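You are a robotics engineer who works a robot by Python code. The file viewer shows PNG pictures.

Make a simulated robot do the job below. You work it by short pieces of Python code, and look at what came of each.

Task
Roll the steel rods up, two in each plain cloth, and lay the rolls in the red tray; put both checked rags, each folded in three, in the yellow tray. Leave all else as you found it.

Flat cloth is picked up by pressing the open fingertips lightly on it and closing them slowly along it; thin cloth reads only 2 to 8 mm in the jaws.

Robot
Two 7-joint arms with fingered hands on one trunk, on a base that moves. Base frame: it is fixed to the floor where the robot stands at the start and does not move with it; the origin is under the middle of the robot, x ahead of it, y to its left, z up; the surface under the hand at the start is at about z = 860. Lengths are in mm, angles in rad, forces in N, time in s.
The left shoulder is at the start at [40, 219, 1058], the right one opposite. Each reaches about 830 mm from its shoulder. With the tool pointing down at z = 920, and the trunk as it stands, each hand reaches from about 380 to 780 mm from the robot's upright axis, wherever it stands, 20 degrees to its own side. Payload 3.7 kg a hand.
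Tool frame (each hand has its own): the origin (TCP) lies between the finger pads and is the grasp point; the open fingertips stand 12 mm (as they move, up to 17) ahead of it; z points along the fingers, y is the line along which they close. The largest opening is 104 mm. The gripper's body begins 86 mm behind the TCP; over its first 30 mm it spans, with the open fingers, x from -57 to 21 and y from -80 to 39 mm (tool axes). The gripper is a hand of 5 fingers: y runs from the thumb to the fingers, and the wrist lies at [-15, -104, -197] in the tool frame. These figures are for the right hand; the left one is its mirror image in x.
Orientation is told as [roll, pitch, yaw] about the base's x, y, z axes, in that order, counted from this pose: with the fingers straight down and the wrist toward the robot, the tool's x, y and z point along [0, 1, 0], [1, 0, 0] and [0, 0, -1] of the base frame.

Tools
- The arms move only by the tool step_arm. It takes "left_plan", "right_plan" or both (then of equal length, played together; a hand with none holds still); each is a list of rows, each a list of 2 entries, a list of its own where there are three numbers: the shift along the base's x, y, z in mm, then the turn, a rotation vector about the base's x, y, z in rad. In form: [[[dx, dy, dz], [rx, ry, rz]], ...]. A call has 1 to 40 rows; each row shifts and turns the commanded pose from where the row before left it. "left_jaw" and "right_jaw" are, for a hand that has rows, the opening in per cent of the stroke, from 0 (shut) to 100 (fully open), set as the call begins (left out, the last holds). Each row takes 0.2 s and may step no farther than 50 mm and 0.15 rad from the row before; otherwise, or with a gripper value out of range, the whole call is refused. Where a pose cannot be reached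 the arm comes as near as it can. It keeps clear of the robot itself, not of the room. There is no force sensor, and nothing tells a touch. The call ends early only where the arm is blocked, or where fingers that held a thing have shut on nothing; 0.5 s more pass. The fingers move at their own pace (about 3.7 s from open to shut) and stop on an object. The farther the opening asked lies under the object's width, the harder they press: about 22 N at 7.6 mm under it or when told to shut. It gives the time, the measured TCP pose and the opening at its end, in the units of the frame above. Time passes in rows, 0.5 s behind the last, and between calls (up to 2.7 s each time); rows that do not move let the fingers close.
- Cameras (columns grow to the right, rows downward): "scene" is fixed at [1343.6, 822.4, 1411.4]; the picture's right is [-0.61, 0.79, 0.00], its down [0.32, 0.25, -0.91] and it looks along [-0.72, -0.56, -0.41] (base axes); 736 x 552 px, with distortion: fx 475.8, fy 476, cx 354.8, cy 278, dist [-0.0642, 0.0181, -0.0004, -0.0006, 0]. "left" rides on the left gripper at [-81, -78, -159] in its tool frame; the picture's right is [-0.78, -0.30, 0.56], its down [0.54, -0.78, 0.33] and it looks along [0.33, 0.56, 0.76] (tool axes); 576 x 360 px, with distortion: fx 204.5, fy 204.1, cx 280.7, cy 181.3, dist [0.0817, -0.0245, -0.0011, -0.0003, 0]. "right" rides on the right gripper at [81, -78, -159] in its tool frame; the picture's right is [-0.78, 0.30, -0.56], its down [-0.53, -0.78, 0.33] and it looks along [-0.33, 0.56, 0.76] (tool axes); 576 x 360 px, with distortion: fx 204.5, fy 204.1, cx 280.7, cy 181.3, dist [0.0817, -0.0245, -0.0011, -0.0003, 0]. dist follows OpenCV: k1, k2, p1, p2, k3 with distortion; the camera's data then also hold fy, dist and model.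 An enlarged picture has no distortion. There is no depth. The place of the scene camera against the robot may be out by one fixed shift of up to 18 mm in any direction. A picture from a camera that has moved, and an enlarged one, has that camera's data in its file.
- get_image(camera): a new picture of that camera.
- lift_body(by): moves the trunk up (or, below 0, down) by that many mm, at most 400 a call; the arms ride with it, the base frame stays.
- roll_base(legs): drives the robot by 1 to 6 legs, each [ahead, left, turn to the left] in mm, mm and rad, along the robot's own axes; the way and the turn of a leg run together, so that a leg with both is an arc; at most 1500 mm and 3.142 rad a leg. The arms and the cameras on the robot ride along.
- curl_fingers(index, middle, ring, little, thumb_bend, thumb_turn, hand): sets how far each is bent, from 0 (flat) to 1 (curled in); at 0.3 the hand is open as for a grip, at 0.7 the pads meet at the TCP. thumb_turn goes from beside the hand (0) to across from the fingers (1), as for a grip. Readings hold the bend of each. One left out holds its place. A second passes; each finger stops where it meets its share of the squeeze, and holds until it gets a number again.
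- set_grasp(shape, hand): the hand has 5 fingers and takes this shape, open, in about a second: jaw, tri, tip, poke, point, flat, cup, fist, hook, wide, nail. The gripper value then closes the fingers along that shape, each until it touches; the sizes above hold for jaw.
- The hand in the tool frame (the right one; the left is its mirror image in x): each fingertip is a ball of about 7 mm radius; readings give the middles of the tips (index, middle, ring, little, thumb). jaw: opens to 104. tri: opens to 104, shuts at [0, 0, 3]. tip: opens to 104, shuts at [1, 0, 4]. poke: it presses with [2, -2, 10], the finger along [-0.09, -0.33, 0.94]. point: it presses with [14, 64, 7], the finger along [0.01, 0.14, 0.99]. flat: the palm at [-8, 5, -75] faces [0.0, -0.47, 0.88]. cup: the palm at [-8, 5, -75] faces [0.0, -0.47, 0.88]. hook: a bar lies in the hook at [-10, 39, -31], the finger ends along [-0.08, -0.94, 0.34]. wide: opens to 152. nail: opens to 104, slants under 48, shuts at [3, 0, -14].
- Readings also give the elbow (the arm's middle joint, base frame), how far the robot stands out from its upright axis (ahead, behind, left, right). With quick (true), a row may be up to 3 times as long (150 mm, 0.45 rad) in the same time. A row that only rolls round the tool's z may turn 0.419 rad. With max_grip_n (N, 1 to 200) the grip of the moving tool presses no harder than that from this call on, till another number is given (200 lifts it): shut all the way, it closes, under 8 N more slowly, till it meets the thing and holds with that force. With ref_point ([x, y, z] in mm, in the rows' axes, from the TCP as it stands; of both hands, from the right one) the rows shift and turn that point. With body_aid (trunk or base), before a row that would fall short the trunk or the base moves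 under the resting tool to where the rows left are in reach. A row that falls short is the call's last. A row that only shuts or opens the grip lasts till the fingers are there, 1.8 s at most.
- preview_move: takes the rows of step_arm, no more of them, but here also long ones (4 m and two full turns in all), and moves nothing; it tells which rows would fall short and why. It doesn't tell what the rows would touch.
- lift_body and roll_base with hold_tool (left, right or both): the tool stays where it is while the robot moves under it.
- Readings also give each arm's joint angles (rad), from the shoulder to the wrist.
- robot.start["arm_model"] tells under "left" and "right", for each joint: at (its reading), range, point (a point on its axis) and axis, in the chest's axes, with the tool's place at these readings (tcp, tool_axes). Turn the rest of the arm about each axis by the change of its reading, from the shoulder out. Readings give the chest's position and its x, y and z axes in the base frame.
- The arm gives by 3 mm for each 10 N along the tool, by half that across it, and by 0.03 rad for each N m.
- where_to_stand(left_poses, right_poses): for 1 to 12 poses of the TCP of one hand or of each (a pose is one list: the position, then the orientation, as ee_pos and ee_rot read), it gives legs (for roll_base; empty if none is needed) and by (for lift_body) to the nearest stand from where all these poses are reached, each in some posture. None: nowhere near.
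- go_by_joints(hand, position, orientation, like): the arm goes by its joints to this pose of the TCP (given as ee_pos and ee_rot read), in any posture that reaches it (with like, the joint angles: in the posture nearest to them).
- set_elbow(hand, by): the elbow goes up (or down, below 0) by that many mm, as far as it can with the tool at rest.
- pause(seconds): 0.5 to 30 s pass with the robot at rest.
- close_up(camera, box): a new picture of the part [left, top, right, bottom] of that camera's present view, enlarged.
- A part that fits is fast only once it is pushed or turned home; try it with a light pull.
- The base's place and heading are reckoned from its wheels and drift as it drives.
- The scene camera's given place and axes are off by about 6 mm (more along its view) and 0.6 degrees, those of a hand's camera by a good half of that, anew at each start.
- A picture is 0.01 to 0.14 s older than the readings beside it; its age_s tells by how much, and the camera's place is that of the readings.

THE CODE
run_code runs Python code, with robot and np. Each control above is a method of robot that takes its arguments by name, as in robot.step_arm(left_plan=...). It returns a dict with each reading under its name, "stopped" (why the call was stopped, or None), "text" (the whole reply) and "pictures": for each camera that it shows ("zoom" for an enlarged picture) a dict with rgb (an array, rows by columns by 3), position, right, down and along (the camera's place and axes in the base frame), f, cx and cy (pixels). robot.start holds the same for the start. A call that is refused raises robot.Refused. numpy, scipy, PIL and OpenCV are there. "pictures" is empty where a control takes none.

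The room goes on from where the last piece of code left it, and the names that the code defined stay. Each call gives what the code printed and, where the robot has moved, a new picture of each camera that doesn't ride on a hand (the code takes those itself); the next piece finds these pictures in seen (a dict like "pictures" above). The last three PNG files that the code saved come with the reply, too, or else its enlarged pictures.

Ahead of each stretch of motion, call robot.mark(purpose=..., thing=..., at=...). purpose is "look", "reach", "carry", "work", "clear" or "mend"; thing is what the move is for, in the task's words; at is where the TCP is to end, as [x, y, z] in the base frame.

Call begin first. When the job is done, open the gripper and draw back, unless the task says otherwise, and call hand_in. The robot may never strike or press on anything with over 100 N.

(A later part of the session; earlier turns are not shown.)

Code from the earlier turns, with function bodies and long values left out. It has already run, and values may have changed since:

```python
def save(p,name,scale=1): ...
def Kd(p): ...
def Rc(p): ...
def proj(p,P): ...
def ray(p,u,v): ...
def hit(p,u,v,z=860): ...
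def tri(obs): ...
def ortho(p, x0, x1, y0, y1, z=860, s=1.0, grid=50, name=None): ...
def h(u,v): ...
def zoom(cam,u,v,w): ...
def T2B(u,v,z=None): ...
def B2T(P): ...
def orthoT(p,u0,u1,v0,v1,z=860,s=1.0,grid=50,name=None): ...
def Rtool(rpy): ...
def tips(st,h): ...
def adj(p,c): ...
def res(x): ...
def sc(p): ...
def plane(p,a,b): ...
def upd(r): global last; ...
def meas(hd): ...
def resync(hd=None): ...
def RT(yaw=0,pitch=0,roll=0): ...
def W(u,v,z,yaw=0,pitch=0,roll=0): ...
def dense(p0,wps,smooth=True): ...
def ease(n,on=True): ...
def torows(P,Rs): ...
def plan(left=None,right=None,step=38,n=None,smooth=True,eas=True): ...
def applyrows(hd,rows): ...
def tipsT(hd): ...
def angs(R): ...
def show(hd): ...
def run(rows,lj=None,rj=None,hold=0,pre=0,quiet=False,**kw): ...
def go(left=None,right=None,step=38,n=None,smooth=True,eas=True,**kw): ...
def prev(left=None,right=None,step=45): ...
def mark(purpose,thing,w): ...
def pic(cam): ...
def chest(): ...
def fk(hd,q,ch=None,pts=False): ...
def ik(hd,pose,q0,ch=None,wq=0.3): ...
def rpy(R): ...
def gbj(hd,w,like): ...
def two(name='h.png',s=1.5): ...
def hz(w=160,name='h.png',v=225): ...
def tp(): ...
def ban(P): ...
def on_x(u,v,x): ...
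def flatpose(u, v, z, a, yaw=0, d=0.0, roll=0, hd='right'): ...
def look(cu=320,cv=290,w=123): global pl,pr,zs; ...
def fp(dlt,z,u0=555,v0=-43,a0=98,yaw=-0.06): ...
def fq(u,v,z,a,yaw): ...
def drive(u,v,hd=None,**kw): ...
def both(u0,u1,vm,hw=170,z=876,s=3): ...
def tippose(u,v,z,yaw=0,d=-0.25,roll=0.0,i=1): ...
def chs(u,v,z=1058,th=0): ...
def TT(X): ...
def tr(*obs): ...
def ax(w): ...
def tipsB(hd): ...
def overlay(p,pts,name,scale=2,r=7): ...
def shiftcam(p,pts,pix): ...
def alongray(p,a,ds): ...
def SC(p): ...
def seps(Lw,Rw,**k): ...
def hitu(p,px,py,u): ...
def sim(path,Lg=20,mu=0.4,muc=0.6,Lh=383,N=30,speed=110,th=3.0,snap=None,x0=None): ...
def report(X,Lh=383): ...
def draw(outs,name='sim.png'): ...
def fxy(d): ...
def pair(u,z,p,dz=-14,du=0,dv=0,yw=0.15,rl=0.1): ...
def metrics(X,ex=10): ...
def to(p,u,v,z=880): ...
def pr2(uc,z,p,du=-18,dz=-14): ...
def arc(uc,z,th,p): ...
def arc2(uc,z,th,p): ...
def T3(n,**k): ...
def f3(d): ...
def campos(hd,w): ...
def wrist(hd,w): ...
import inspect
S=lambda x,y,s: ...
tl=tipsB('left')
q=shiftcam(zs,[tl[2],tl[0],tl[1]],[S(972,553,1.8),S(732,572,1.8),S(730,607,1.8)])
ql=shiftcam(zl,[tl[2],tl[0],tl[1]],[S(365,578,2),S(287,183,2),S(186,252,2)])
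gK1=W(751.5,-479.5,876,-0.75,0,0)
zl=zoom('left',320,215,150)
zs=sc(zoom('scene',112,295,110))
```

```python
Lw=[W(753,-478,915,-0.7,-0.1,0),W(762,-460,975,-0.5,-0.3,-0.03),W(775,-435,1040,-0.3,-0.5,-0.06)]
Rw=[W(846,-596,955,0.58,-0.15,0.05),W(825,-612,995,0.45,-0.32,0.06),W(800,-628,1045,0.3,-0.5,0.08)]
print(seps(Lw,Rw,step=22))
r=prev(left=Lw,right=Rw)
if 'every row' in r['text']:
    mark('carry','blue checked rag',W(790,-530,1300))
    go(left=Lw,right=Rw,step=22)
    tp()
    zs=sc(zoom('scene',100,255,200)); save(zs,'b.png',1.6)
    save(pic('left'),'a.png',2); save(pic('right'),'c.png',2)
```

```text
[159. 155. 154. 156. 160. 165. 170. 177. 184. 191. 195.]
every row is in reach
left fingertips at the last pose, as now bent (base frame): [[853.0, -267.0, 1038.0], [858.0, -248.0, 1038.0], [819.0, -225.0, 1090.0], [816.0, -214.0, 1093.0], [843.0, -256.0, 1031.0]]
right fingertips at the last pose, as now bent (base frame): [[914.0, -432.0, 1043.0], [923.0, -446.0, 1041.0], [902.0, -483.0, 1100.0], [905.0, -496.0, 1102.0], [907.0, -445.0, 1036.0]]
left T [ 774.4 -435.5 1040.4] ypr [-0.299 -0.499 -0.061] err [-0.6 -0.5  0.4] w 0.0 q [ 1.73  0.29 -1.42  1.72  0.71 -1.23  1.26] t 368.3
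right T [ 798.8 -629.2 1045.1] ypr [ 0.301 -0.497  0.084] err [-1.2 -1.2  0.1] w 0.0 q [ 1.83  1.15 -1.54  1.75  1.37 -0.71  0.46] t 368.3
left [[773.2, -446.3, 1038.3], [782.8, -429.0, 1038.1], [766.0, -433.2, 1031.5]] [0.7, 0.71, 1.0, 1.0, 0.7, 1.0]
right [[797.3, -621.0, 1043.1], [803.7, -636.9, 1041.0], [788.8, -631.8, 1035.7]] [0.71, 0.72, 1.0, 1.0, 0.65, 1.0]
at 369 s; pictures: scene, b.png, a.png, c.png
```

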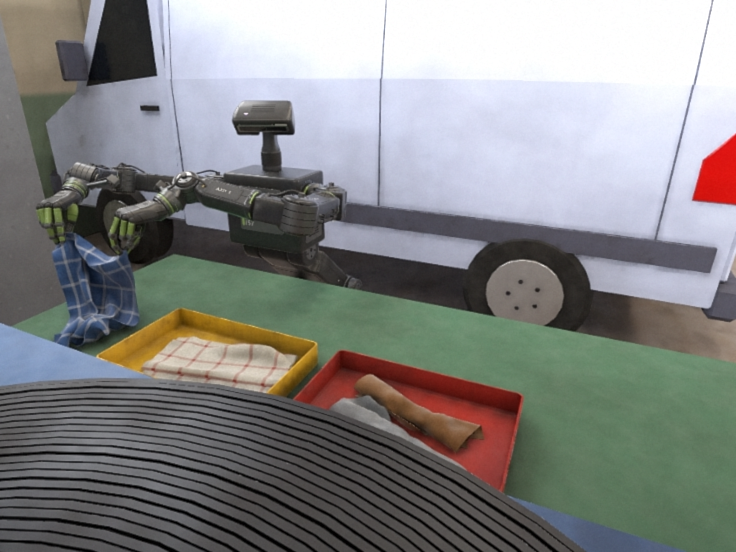

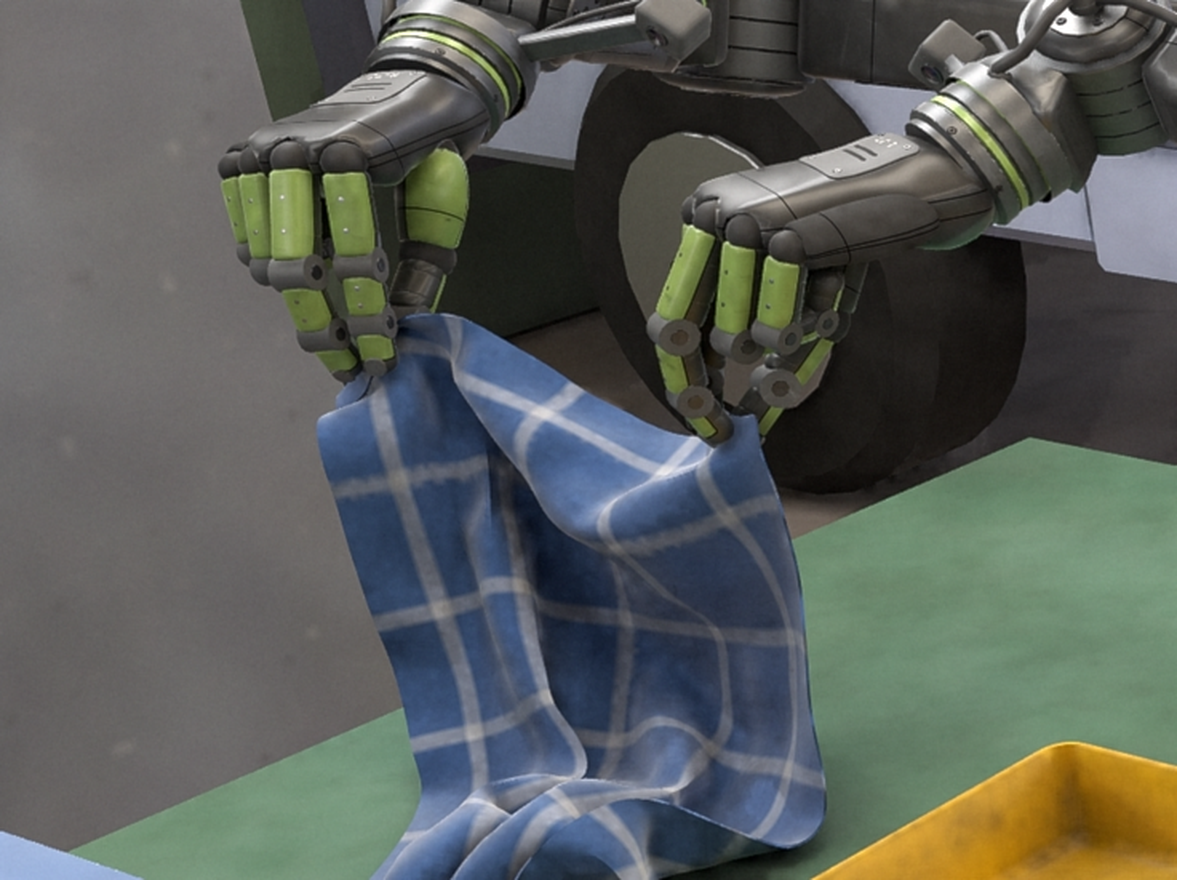

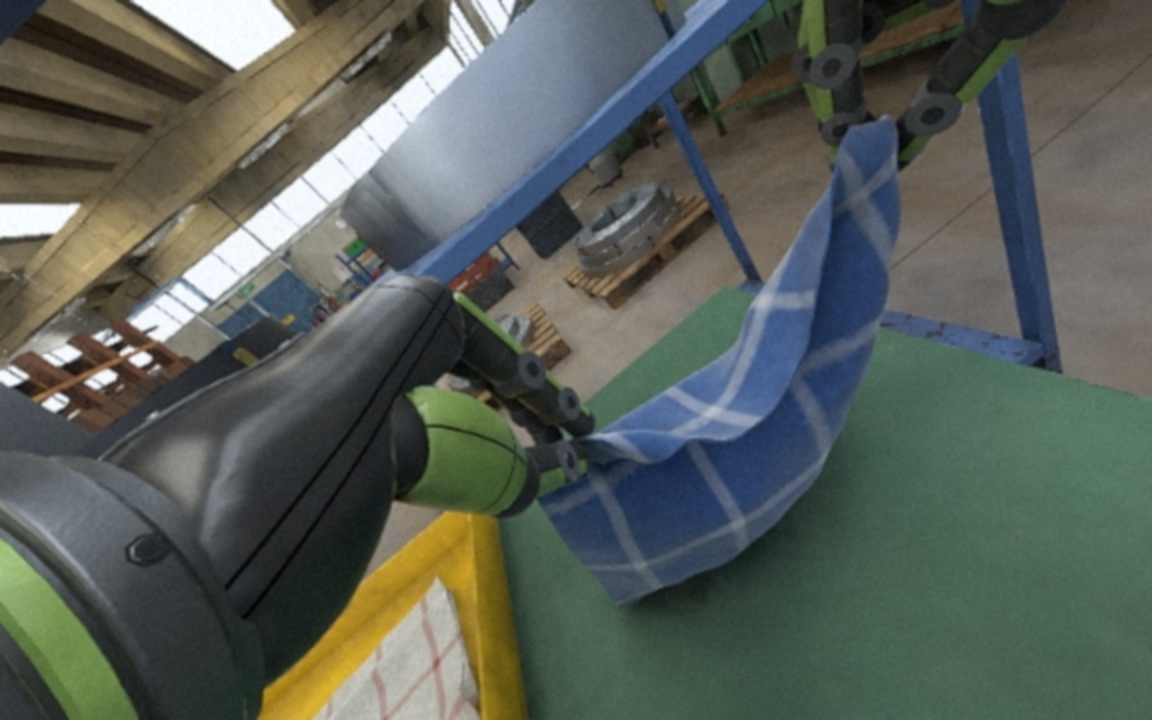

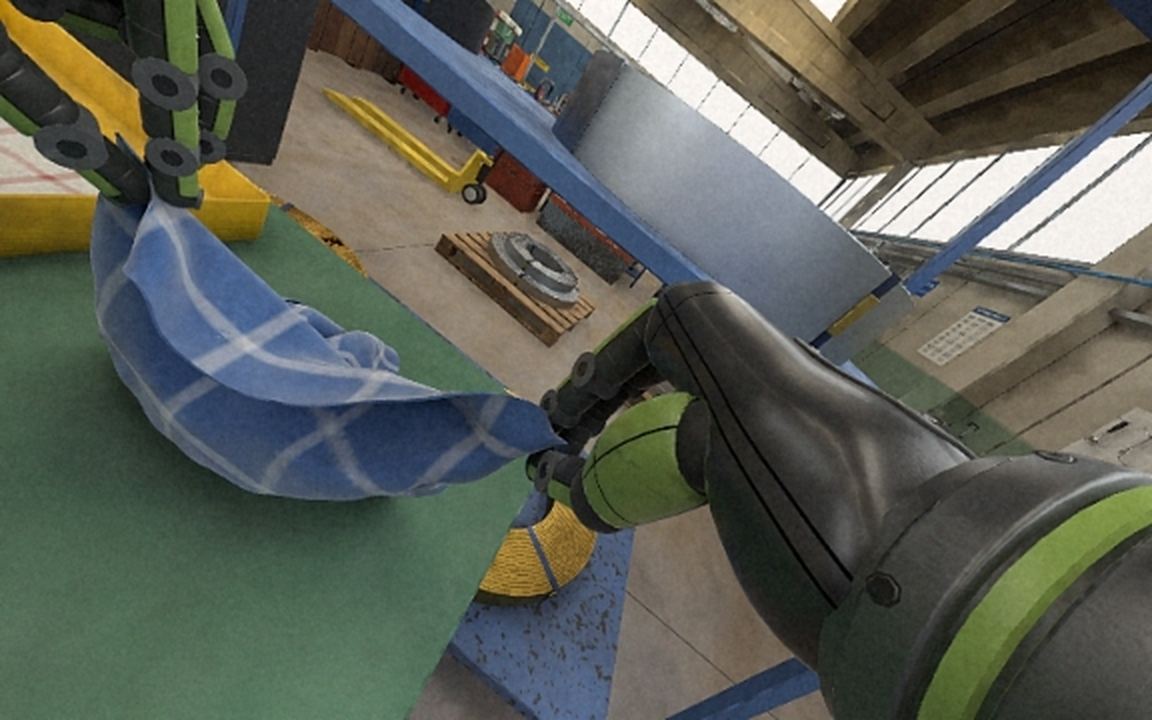

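```python
Lw=[W(790,-412,1130,-0.22,-0.62,-0.08),W(810,-390,1240,-0.17,-0.75,-0.1),W(822,-345,1302,-0.15,-0.82,-0.1),W(830,-250,1314,-0.15,-0.85,-0.1)]
Rw=[W(800,-630,1137,0.22,-0.62,0.09),W(812,-614,1248,0.17,-0.75,0.1),W(822,-570,1310,0.15,-0.82,0.1),W(830,-475,1322,0.15,-0.85,0.1)]
print(seps(Lw,Rw,step=26))
r=prev(left=Lw,right=Rw)
if 'every row' in r['text']:
    mark('carry','blue checked rag',Rw[-1])
    go(left=Lw,right=Rw,step=26)
    tp()
    zs=sc(zoom('scene',130,230,300)); save(zs,'b.png',1.6)
    save(pic('left'),'a.png',2); save(pic('right'),'c.png',2)
```

```text
[199. 207. 213. 219. 223. 223. 223. 224. 225. 224. 224. 225. 225. 225. 225.]
every row is in reach
left fingertips at the last pose, as now bent (base frame): [[868.0, -74.0, 1313.0], [871.0, -55.0, 1313.0], [812.0, -36.0, 1353.0], [808.0, -24.0, 1355.0], [860.0, -65.0, 1303.0]]
right fingertips at the last pose, as now bent (base frame): [[911.0, -276.0, 1321.0], [919.0, -291.0, 1319.0], [877.0, -331.0, 1361.0], [878.0, -345.0, 1362.0], [906.0, -286.0, 1310.0]]
left T [ 829.6 -249.8 1314.2] ypr [-0.154 -0.85  -0.096] err [-0.4  0.2  0.2] w 0.0 q [ 2.03  0.56 -1.2   1.42  0.92 -1.05  0.82] t 372.7
right T [ 829.3 -475.1 1322.2] ypr [ 0.146 -0.85   0.105] err [-0.7 -0.1  0.2] w 0.0 q [ 2.2   0.59 -1.44  1.4   1.05 -0.94  0.9 ] t 372.7
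left [[830.4, -260.7, 1313.2], [837.6, -242.4, 1314.0], [824.6, -249.4, 1302.8]] [0.7, 0.71, 1.0, 1.0, 0.7, 1.0]
right [[829.5, -466.7, 1320.8], [833.5, -483.1, 1317.7], [822.8, -475.5, 1309.8]] [0.71, 0.72, 1.0, 1.0, 0.65, 1.0]
at 374 s; pictures: scene, b.png, a.png, c.png
```

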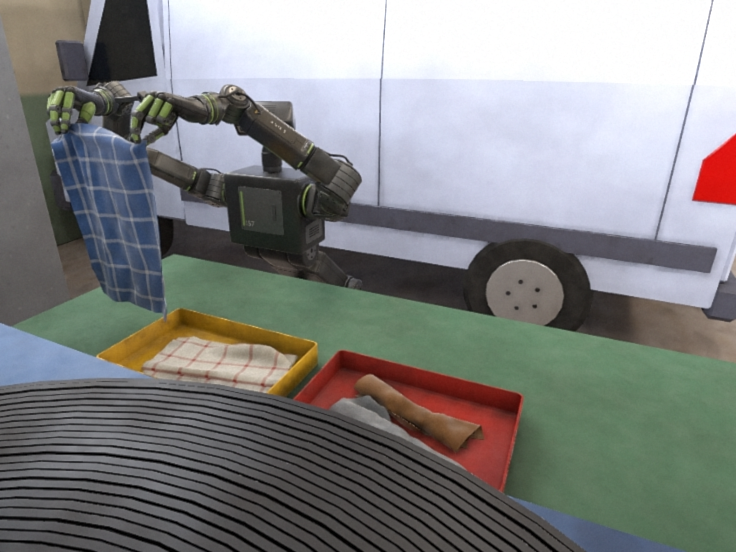

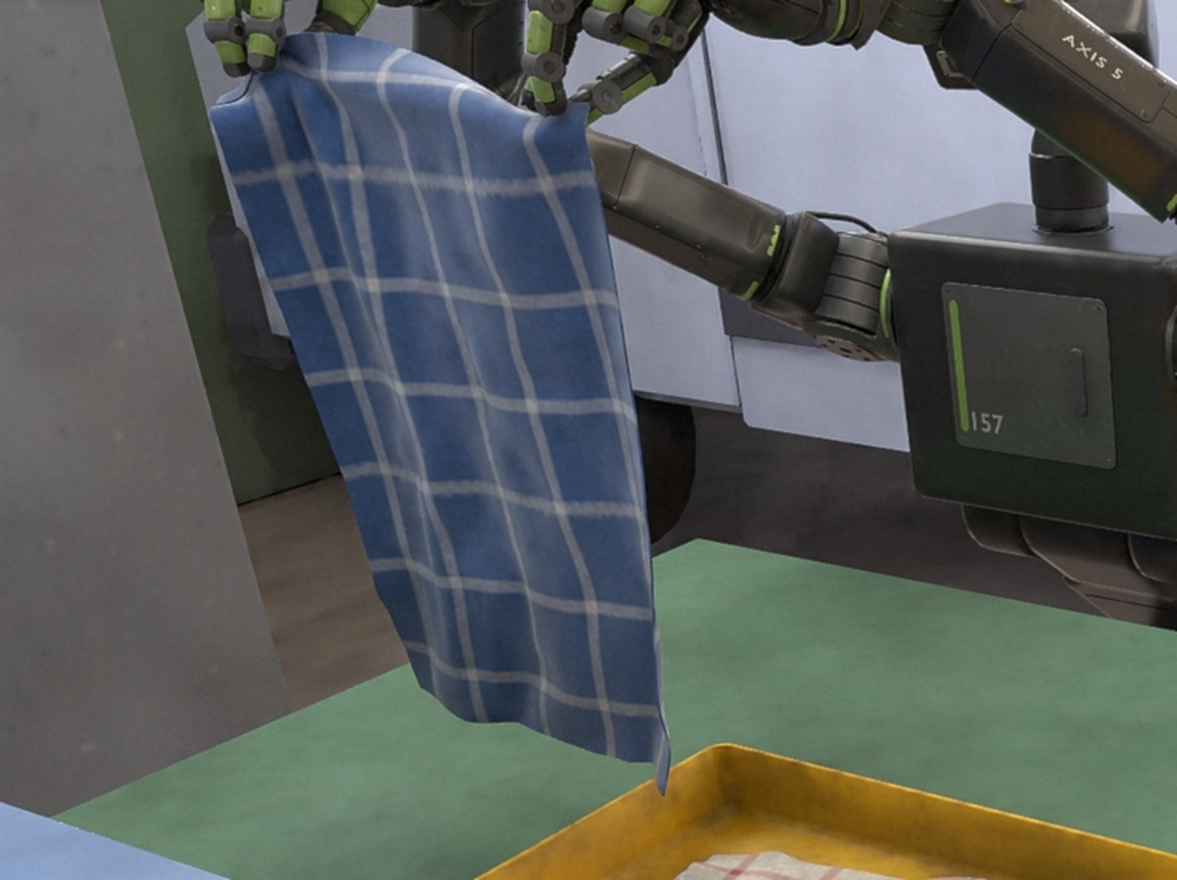

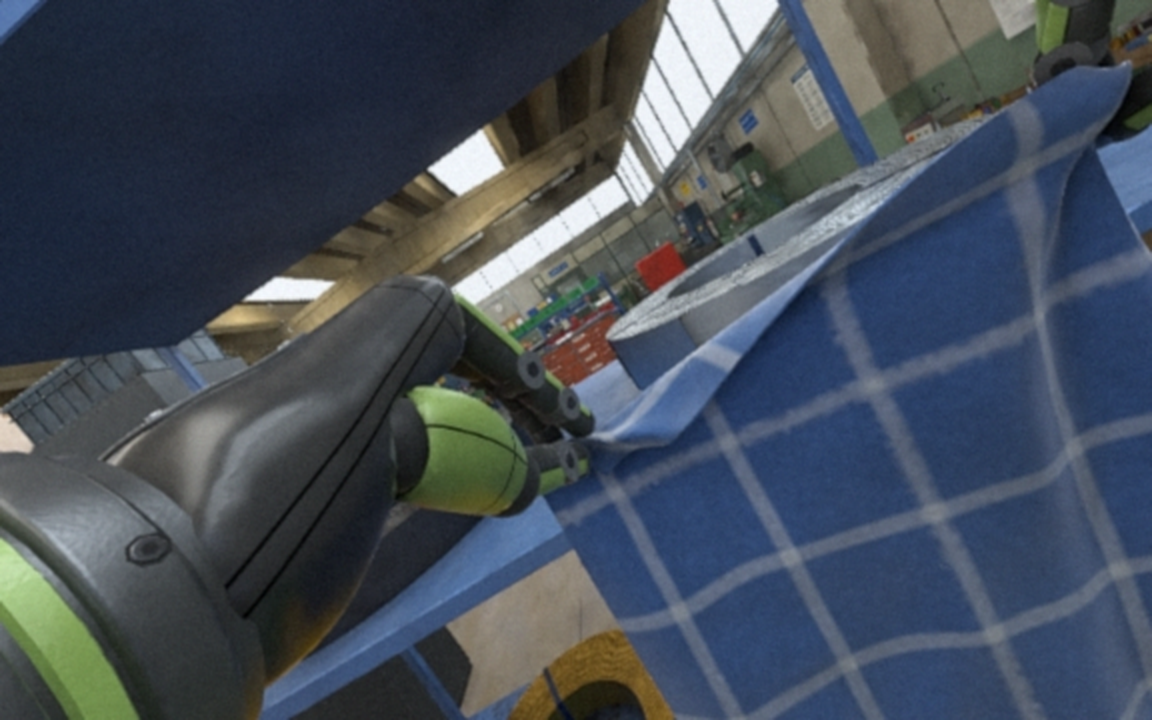

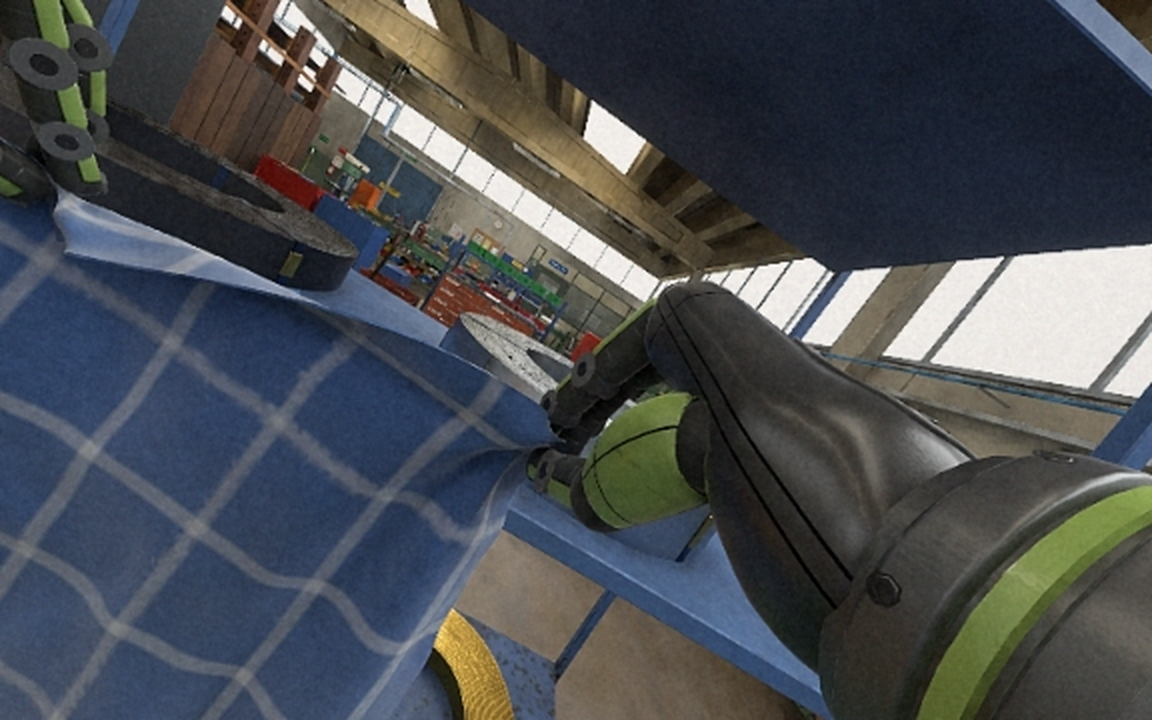

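```python
tl=tipsB('left'); trr=tipsB('right')
overlay(zs,tl+trr,'a.png',1.6)
pts={'r2c1':(283,172),'r2c3':(415,180),'r2c5':(545,183),'r3c1':(320,275),'r3c3':(450,292),'r3c5':(588,297),'r4c1':(352,378),'r4c3':(478,397),'r4c5':(617,405),'r7c2':(470,675),'r7c3':(543,683),'r7c4':(600,705),'botR':(425,688),'bot2':(478,720),'bot3':(547,735),'bot4':(610,752),'botL':(665,795)}
for k,p_ in pts.items():
    print(k,[np.round(hitu(zs,*S(*p_,1.6),u_),0) for u_ in (815,830,845)])
zs2=sc(zoom('scene',130,270,150)); save(zs2,'b.png',1.6)
```

```text
r2c1 [array([ 901., -299., 1254.]), array([ 911., -274., 1258.]), array([ 921., -248., 1261.])]
r2c3 [array([ 878., -192., 1257.]), array([ 888., -169., 1261.]), array([ 898., -146., 1264.])]
r2c5 [array([ 856.,  -94., 1263.]), array([ 867.,  -74., 1266.]), array([ 878.,  -53., 1269.])]
r3c1 [array([ 899., -288., 1196.]), array([ 909., -263., 1201.]), array([ 919., -238., 1206.])]
r3c3 [array([ 876., -183., 1196.]), array([ 886., -160., 1201.]), array([ 896., -137., 1206.])]
r3c5 [array([ 852.,  -78., 1204.]), array([ 863.,  -58., 1209.]), array([ 874.,  -38., 1213.])]
r4c1 [array([ 897., -281., 1135.]), array([ 907., -256., 1141.]), array([ 917., -231., 1148.])]
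r4c3 [array([ 874., -177., 1136.]), array([ 885., -155., 1143.]), array([ 895., -133., 1149.])]
r4c5 [array([ 851.,  -71., 1145.]), array([ 862.,  -51., 1151.]), array([ 872.,  -31., 1157.])]
r7c2 [array([ 887., -235.,  950.]), array([ 897., -212.,  961.]), array([ 908., -188.,  971.])]
r7c3 [array([ 873., -172.,  958.]), array([ 884., -150.,  968.]), array([ 894., -127.,  978.])]
r7c4 [array([ 863., -127.,  952.]), array([ 874., -106.,  962.]), array([884., -85., 973.])]
botR [array([ 897., -280.,  932.]), array([ 907., -255.,  943.]), array([ 917., -231.,  954.])]
bot2 [array([ 888., -237.,  918.]), array([ 898., -214.,  930.]), array([ 908., -190.,  941.])]
bot3 [array([ 875., -178.,  921.]), array([ 885., -155.,  932.]), array([ 895., -133.,  943.])]
bot4 [array([ 863., -126.,  921.]), array([ 874., -105.,  932.]), array([884., -84., 943.])]
botL [array([854., -87., 900.]), array([865., -67., 912.]), array([876., -46., 923.])]
at 375 s; pictures: a.png, b.png
```

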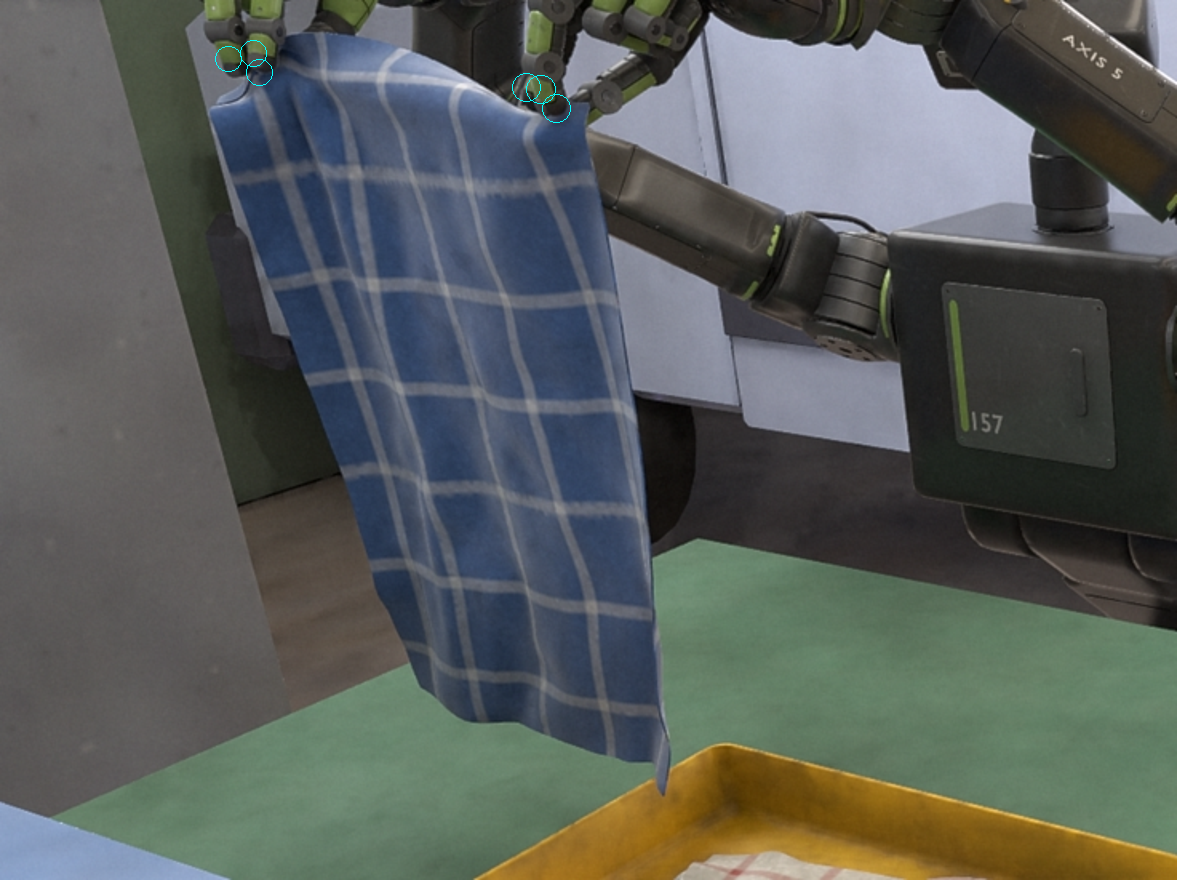

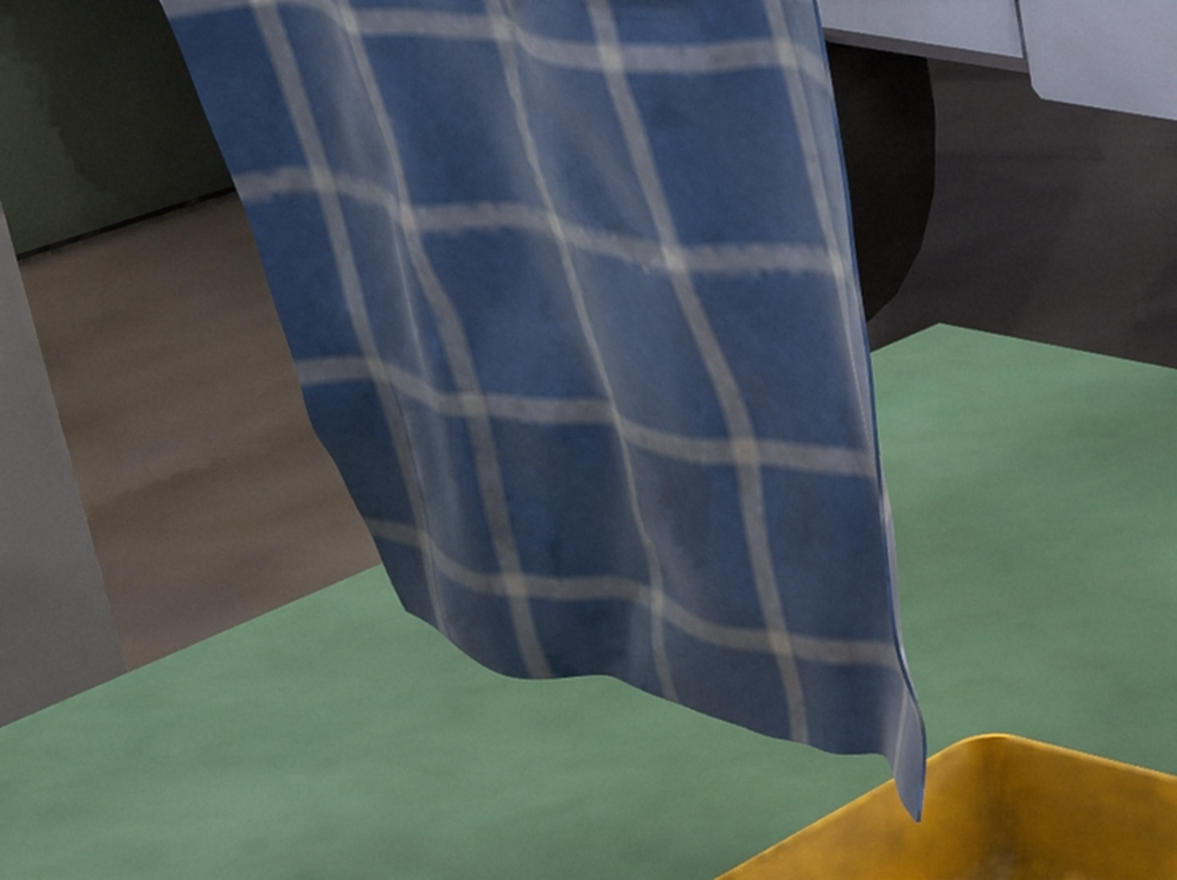

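```python
mark('carry','blue checked rag',W(835,-205,1322))
drive(208,-92)
tp()
zs=sc(zoom('scene',200,260,330)); save(zs,'a.png',1.6)
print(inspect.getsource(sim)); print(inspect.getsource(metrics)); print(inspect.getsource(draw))
```

```text
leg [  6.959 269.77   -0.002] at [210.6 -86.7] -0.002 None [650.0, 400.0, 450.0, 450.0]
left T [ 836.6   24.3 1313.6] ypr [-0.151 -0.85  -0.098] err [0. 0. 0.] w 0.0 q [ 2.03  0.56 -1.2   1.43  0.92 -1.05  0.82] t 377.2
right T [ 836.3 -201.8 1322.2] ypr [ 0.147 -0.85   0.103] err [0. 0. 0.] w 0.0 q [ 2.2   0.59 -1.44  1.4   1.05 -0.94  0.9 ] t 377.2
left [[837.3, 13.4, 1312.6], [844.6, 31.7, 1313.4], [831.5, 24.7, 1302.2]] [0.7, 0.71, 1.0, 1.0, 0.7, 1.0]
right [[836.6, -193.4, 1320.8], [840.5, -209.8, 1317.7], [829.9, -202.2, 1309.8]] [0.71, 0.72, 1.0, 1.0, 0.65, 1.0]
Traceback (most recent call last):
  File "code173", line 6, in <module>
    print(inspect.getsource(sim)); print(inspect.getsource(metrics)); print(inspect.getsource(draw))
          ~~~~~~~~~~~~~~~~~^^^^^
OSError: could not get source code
at 377 s; pictures: scene, a.png
```

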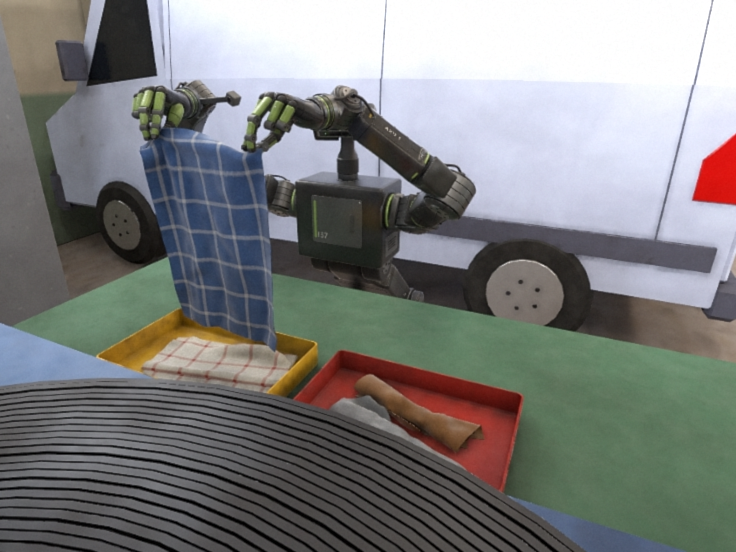

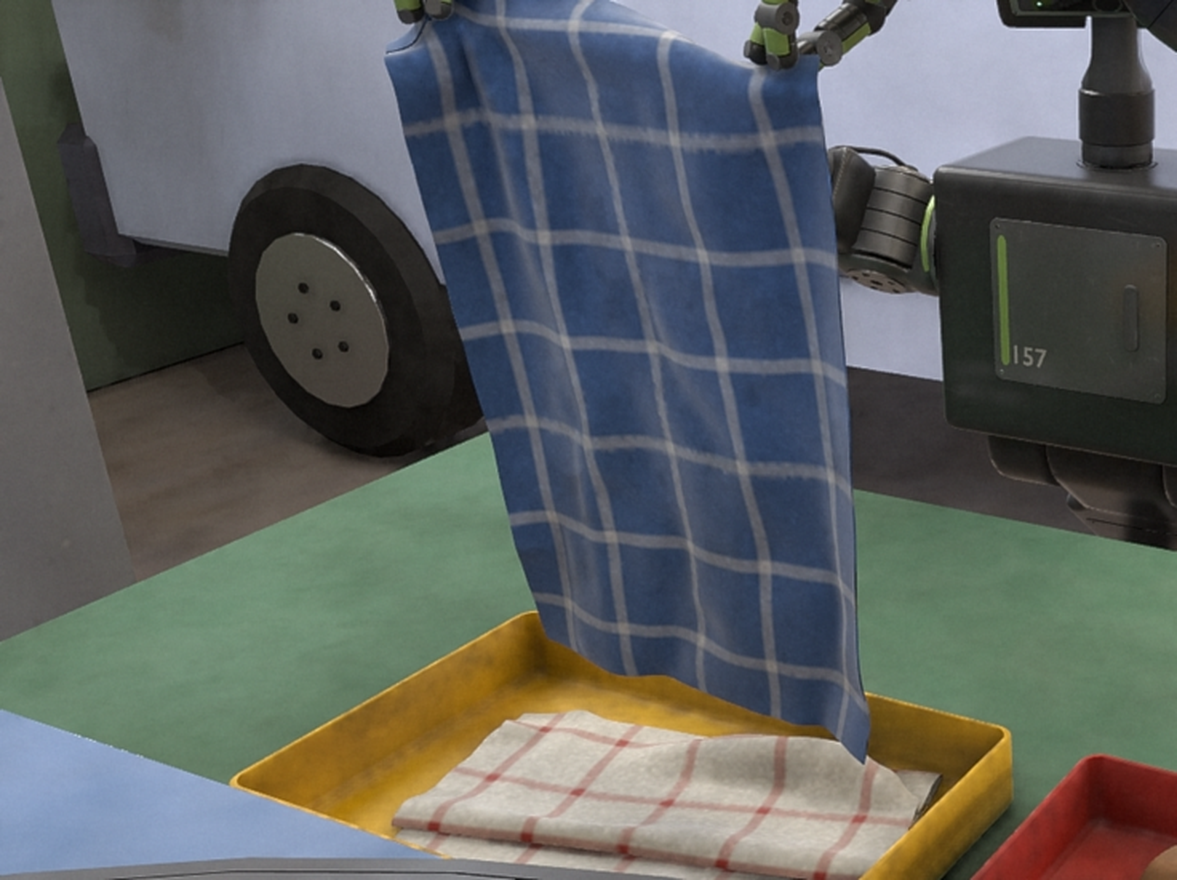

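```python
tl=tipsB('left'); trr=tipsB('right')
zt=sc(zoom('scene',205,135,160)); overlay(zt,tl+trr,'a.png',1.6)
for k,p_ in {'botL':(865,765),'bot5':(838,728),'bot4':(778,718),'bot3':(702,690),'bot2':(632,676),'bot1':(580,655),'botR':(550,638)}.items():
    print(k,[TT(hit(zs,*S(*p_,1.6),z=z_)).round(0) for z_ in (927,935)])
for k,p_ in {'rimNR':(530,612),'rimFR':(232,780),'rimNL':(1010,728)}.items(): print(k,TT(hit(zs,*S(*p_,1.6),z=914)).round(0))
ps=pic('scene'); zy=sc(zoom('scene',200,335,230)); orthoT(zy,730,1040,-310,140,z=876,s=2.2,name='b.png')
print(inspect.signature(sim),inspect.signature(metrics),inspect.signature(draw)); print(sim.__doc__)
import dis
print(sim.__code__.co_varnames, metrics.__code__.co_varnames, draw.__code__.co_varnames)
```

```text
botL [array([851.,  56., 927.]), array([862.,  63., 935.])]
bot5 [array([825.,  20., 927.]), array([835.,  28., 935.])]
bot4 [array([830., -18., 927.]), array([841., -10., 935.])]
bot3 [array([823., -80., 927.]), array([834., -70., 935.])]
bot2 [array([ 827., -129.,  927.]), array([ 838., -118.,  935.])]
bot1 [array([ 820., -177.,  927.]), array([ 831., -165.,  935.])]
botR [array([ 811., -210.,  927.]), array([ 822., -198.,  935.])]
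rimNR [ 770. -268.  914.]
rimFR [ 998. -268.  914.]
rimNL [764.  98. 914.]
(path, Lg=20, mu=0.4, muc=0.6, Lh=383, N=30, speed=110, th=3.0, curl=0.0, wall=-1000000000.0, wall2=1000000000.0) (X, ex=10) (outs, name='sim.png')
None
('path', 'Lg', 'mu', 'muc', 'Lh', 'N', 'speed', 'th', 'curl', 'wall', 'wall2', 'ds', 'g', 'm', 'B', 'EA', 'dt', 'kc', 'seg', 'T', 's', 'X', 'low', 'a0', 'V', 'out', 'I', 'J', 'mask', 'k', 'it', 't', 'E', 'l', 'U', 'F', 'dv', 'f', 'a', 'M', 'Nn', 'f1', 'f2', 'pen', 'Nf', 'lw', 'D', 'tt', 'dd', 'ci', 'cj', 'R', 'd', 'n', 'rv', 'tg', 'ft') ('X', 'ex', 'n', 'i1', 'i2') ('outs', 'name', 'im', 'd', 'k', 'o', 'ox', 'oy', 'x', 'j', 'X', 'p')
at 378 s; pictures: a.png, b.png
```

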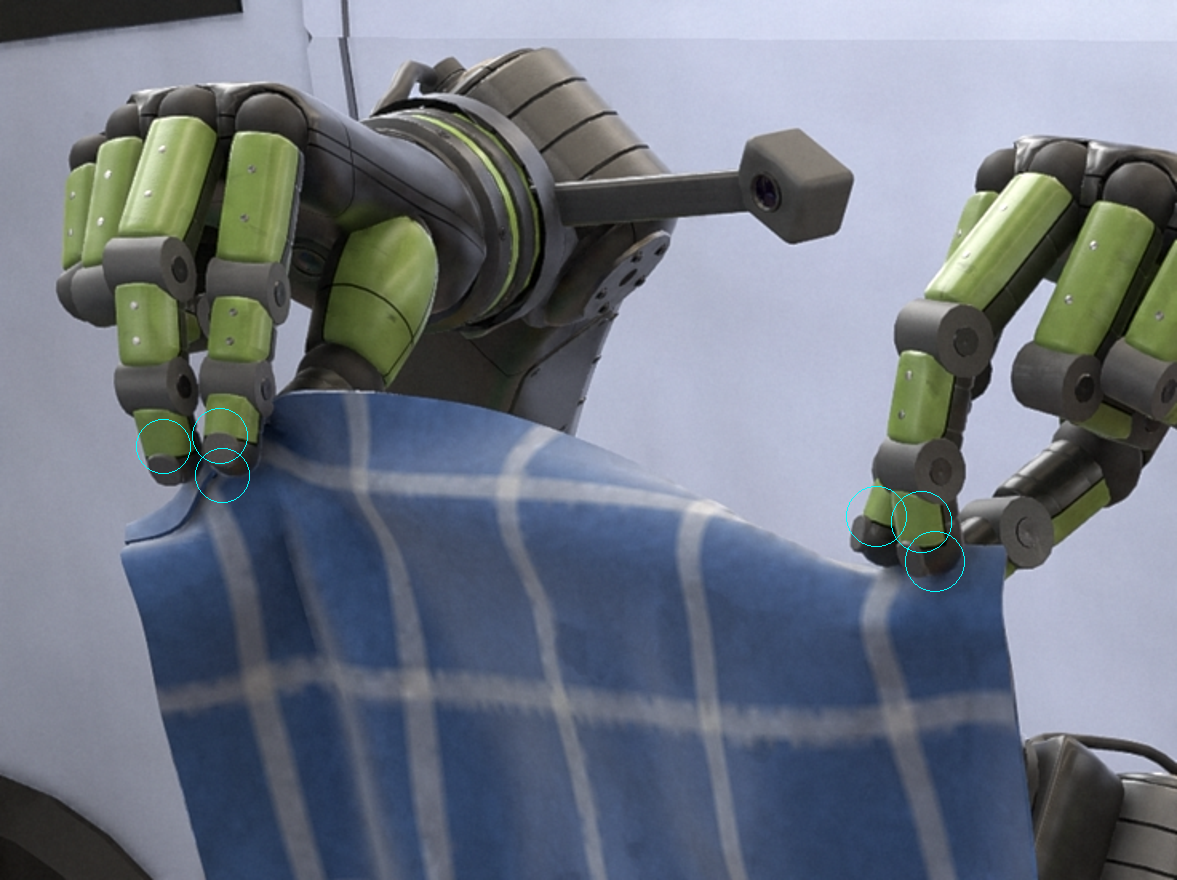

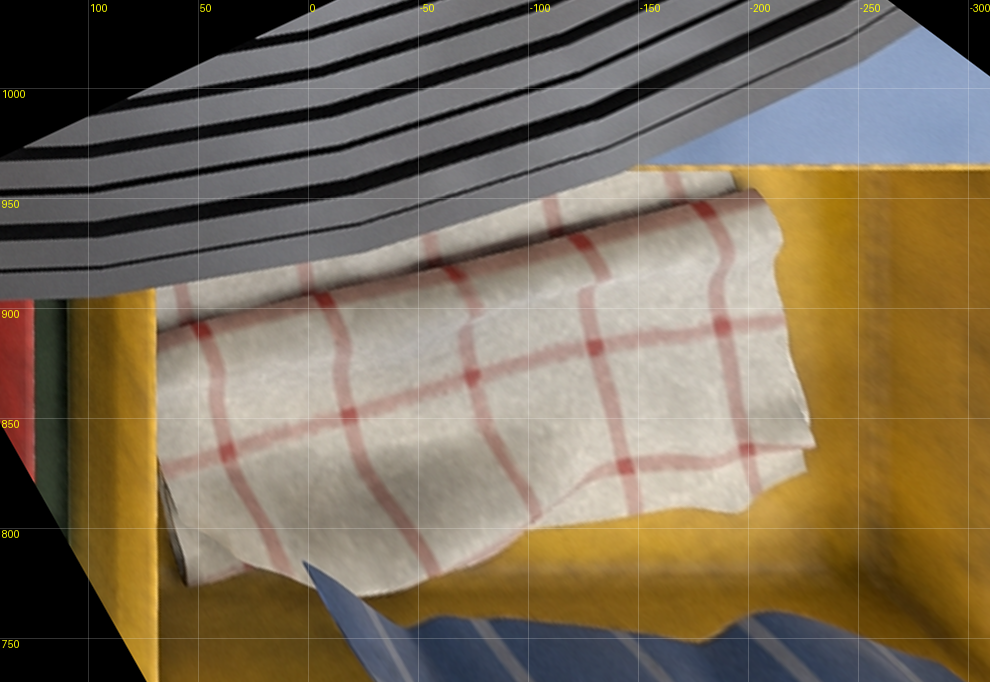

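```python
import time
def arc(cx,r,a0,a1,n=5): return [(cx+r*np.cos(a),r*np.sin(a)+6) for a in np.linspace(a0,a1,n)]
P1=[(0,400),(45,360),(112,287),(-25,140),(-30,118),(-5,112),(35,100),(75,72),(105,36)]
P2=[(0,400),(45,360),(105,295),(-25,150),(-32,120),(-5,114),(35,103),(75,75),(105,36)]
P3=[(0,400),(45,360),(100,300),(-30,155),(-35,128),(-5,122),(40,108),(82,78),(112,36)]
outs=[]
for P in (P1,P2,P3):
    t=time.time(); o=sim(P,Lg=15,mu=0.45,Lh=385,N=40); outs.append(o); print(type(o),len(o),metrics(o[-1]),round(time.time()-t,1))
draw(outs,'a.png')
```

```text
<class 'list'> 9 [-18. 114.  -2. 115. 132. 116. 117.] 1.9
<class 'list'> 9 [-18. 108.  -6. 115. 126. 113. 121.] 1.8
<class 'list'> 9 [-19. 105.  -8. 122. 124. 113. 130.] 2.0
at 378 s; pictures: a.png
```

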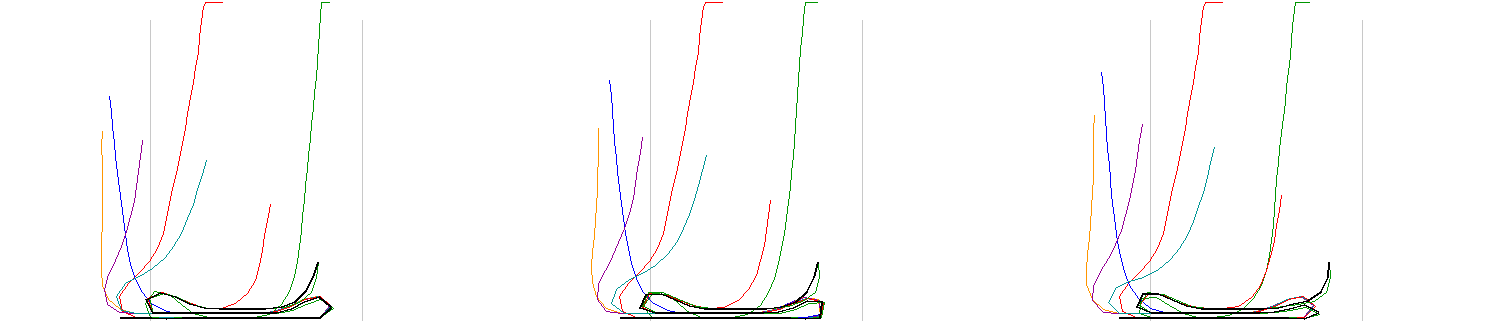

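```python
vL,vR=25.5,-203.5
path=[pair(885,1314,-0.88,dz=-12),pair(945,1300,-0.92,dz=-15),pair(993,1287,-0.95,dz=-15)]
Lw=[p[0] for p in path]; Rw=[p[1] for p in path]
full=path+[pair(930,1245,-0.75,dz=-15),pair(865,1176,-0.35,dz=-15),pair(1003,1025,-0.6,dz=-15),pair(1008,1000,-0.6,dz=-15),pair(880,920,-0.4,dz=-15)]
r=prev(left=[p[0] for p in full],right=[p[1] for p in full])
if 'every row' in r['text']:
    mark('work','blue checked rag, fold in three in the yellow tray',Rw[-1])
    go(left=Lw,right=Rw,n=12)
    zs=sc(zoom('scene',190,280,330)); save(zs,'a.png',1.6)
    zy=sc(zoom('scene',200,335,230)); save(zy,'b.png',1.6)
```

```text
every row is in reach
left fingertips at the last pose, as now bent (base frame): [[857.0, 204.0, 903.0], [859.0, 223.0, 901.0], [823.0, 244.0, 962.0], [820.0, 256.0, 965.0], [844.0, 214.0, 897.0]]
right fingertips at the last pose, as now bent (base frame): [[901.0, 0.0, 918.0], [907.0, -16.0, 915.0], [888.0, -48.0, 977.0], [889.0, -61.0, 980.0], [892.0, -12.0, 912.0]]
left T [ 992.7   24.  1272.5] ypr [-0.155 -0.946 -0.094] err [-0.3 -1.5  0.5] w 0.0 q [ 1.88  0.26 -1.2   0.74  0.92 -0.57  0.5 ] t 381.4
right T [ 992.7 -204.3 1287.3] ypr [ 0.149 -0.95   0.105] err [-0.3 -0.8  0.3] w 0.0 q [ 1.99  0.26 -1.42  0.68  1.13 -0.49  0.51] t 381.4
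at 382 s; pictures: scene, a.png, b.png
```

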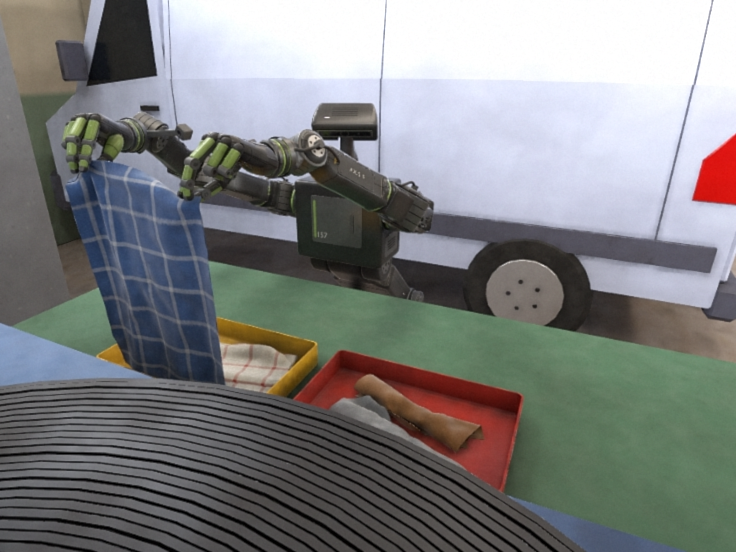

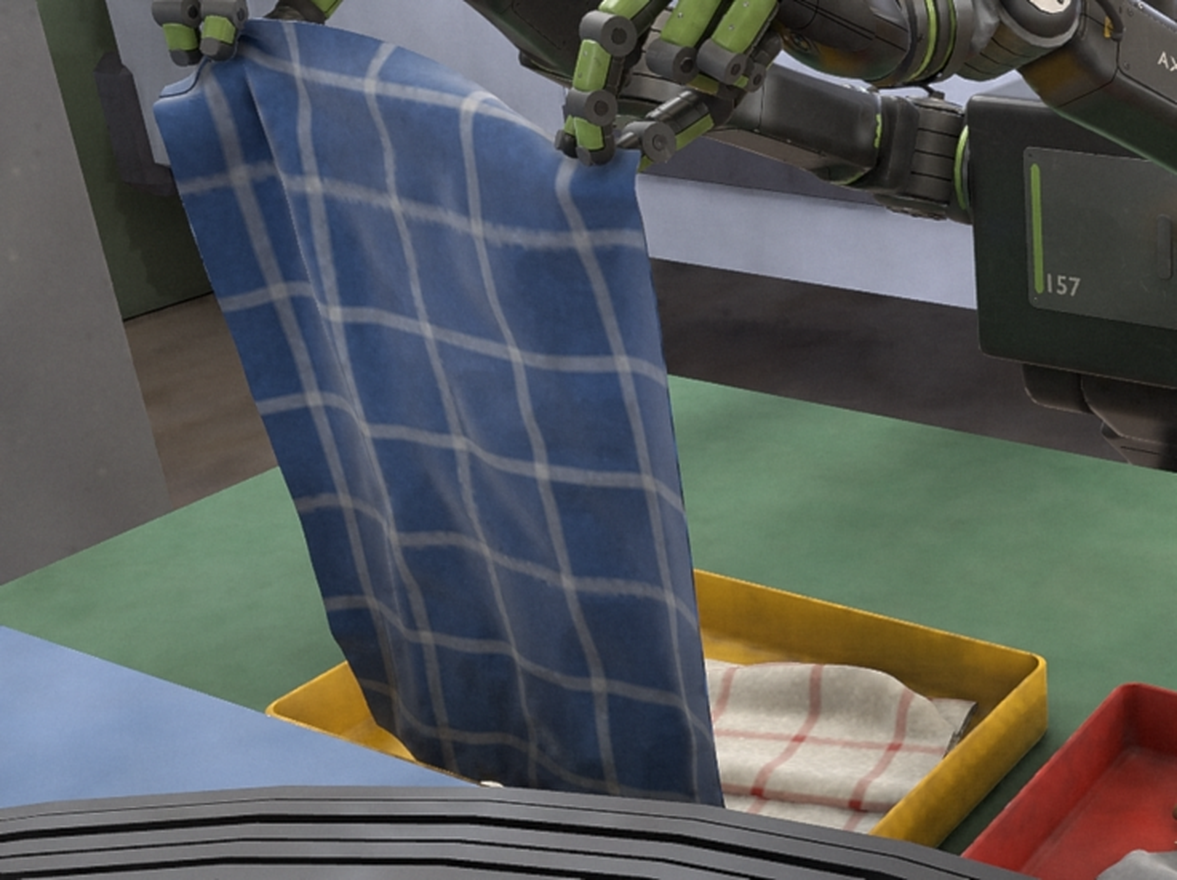

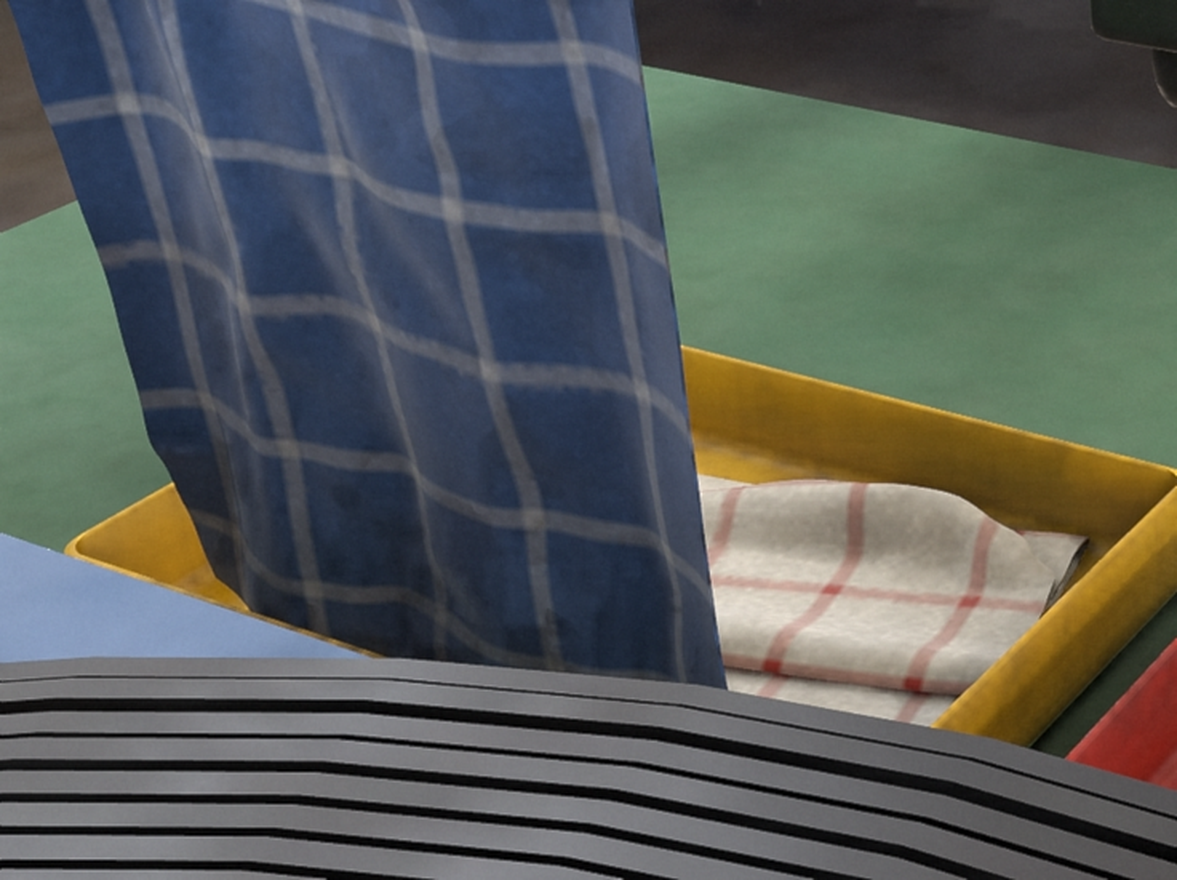

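```python
path=[pair(965,1268,-0.88,dz=-15),pair(930,1243,-0.72,dz=-15),pair(865,1176,-0.35,dz=-15)]
go(left=[p[0] for p in path],right=[p[1] for p in path],n=10)
zy=sc(zoom('scene',200,335,230)); save(zy,'b.png',1.6)
pl=pic('left'); pr=pic('right'); save(pl,'a.png',2); save(pr,'c.png',2)
```

```text
left T [ 864.8   24.5 1161.1] ypr [-0.151 -0.345 -0.096] err [-0.2 -1.   0.1] w 0.0 q [ 1.92  0.47 -1.26  1.23  1.2  -1.25  0.65] t 385.2
right T [ 864.  -203.9 1176. ] ypr [ 0.146 -0.349  0.104] err [-1.  -0.4  0. ] w 0.0 q [ 2.06  0.48 -1.47  1.19  1.37 -1.15  0.66] t 385.2
at 386 s; pictures: scene, b.png, a.png, c.png
```

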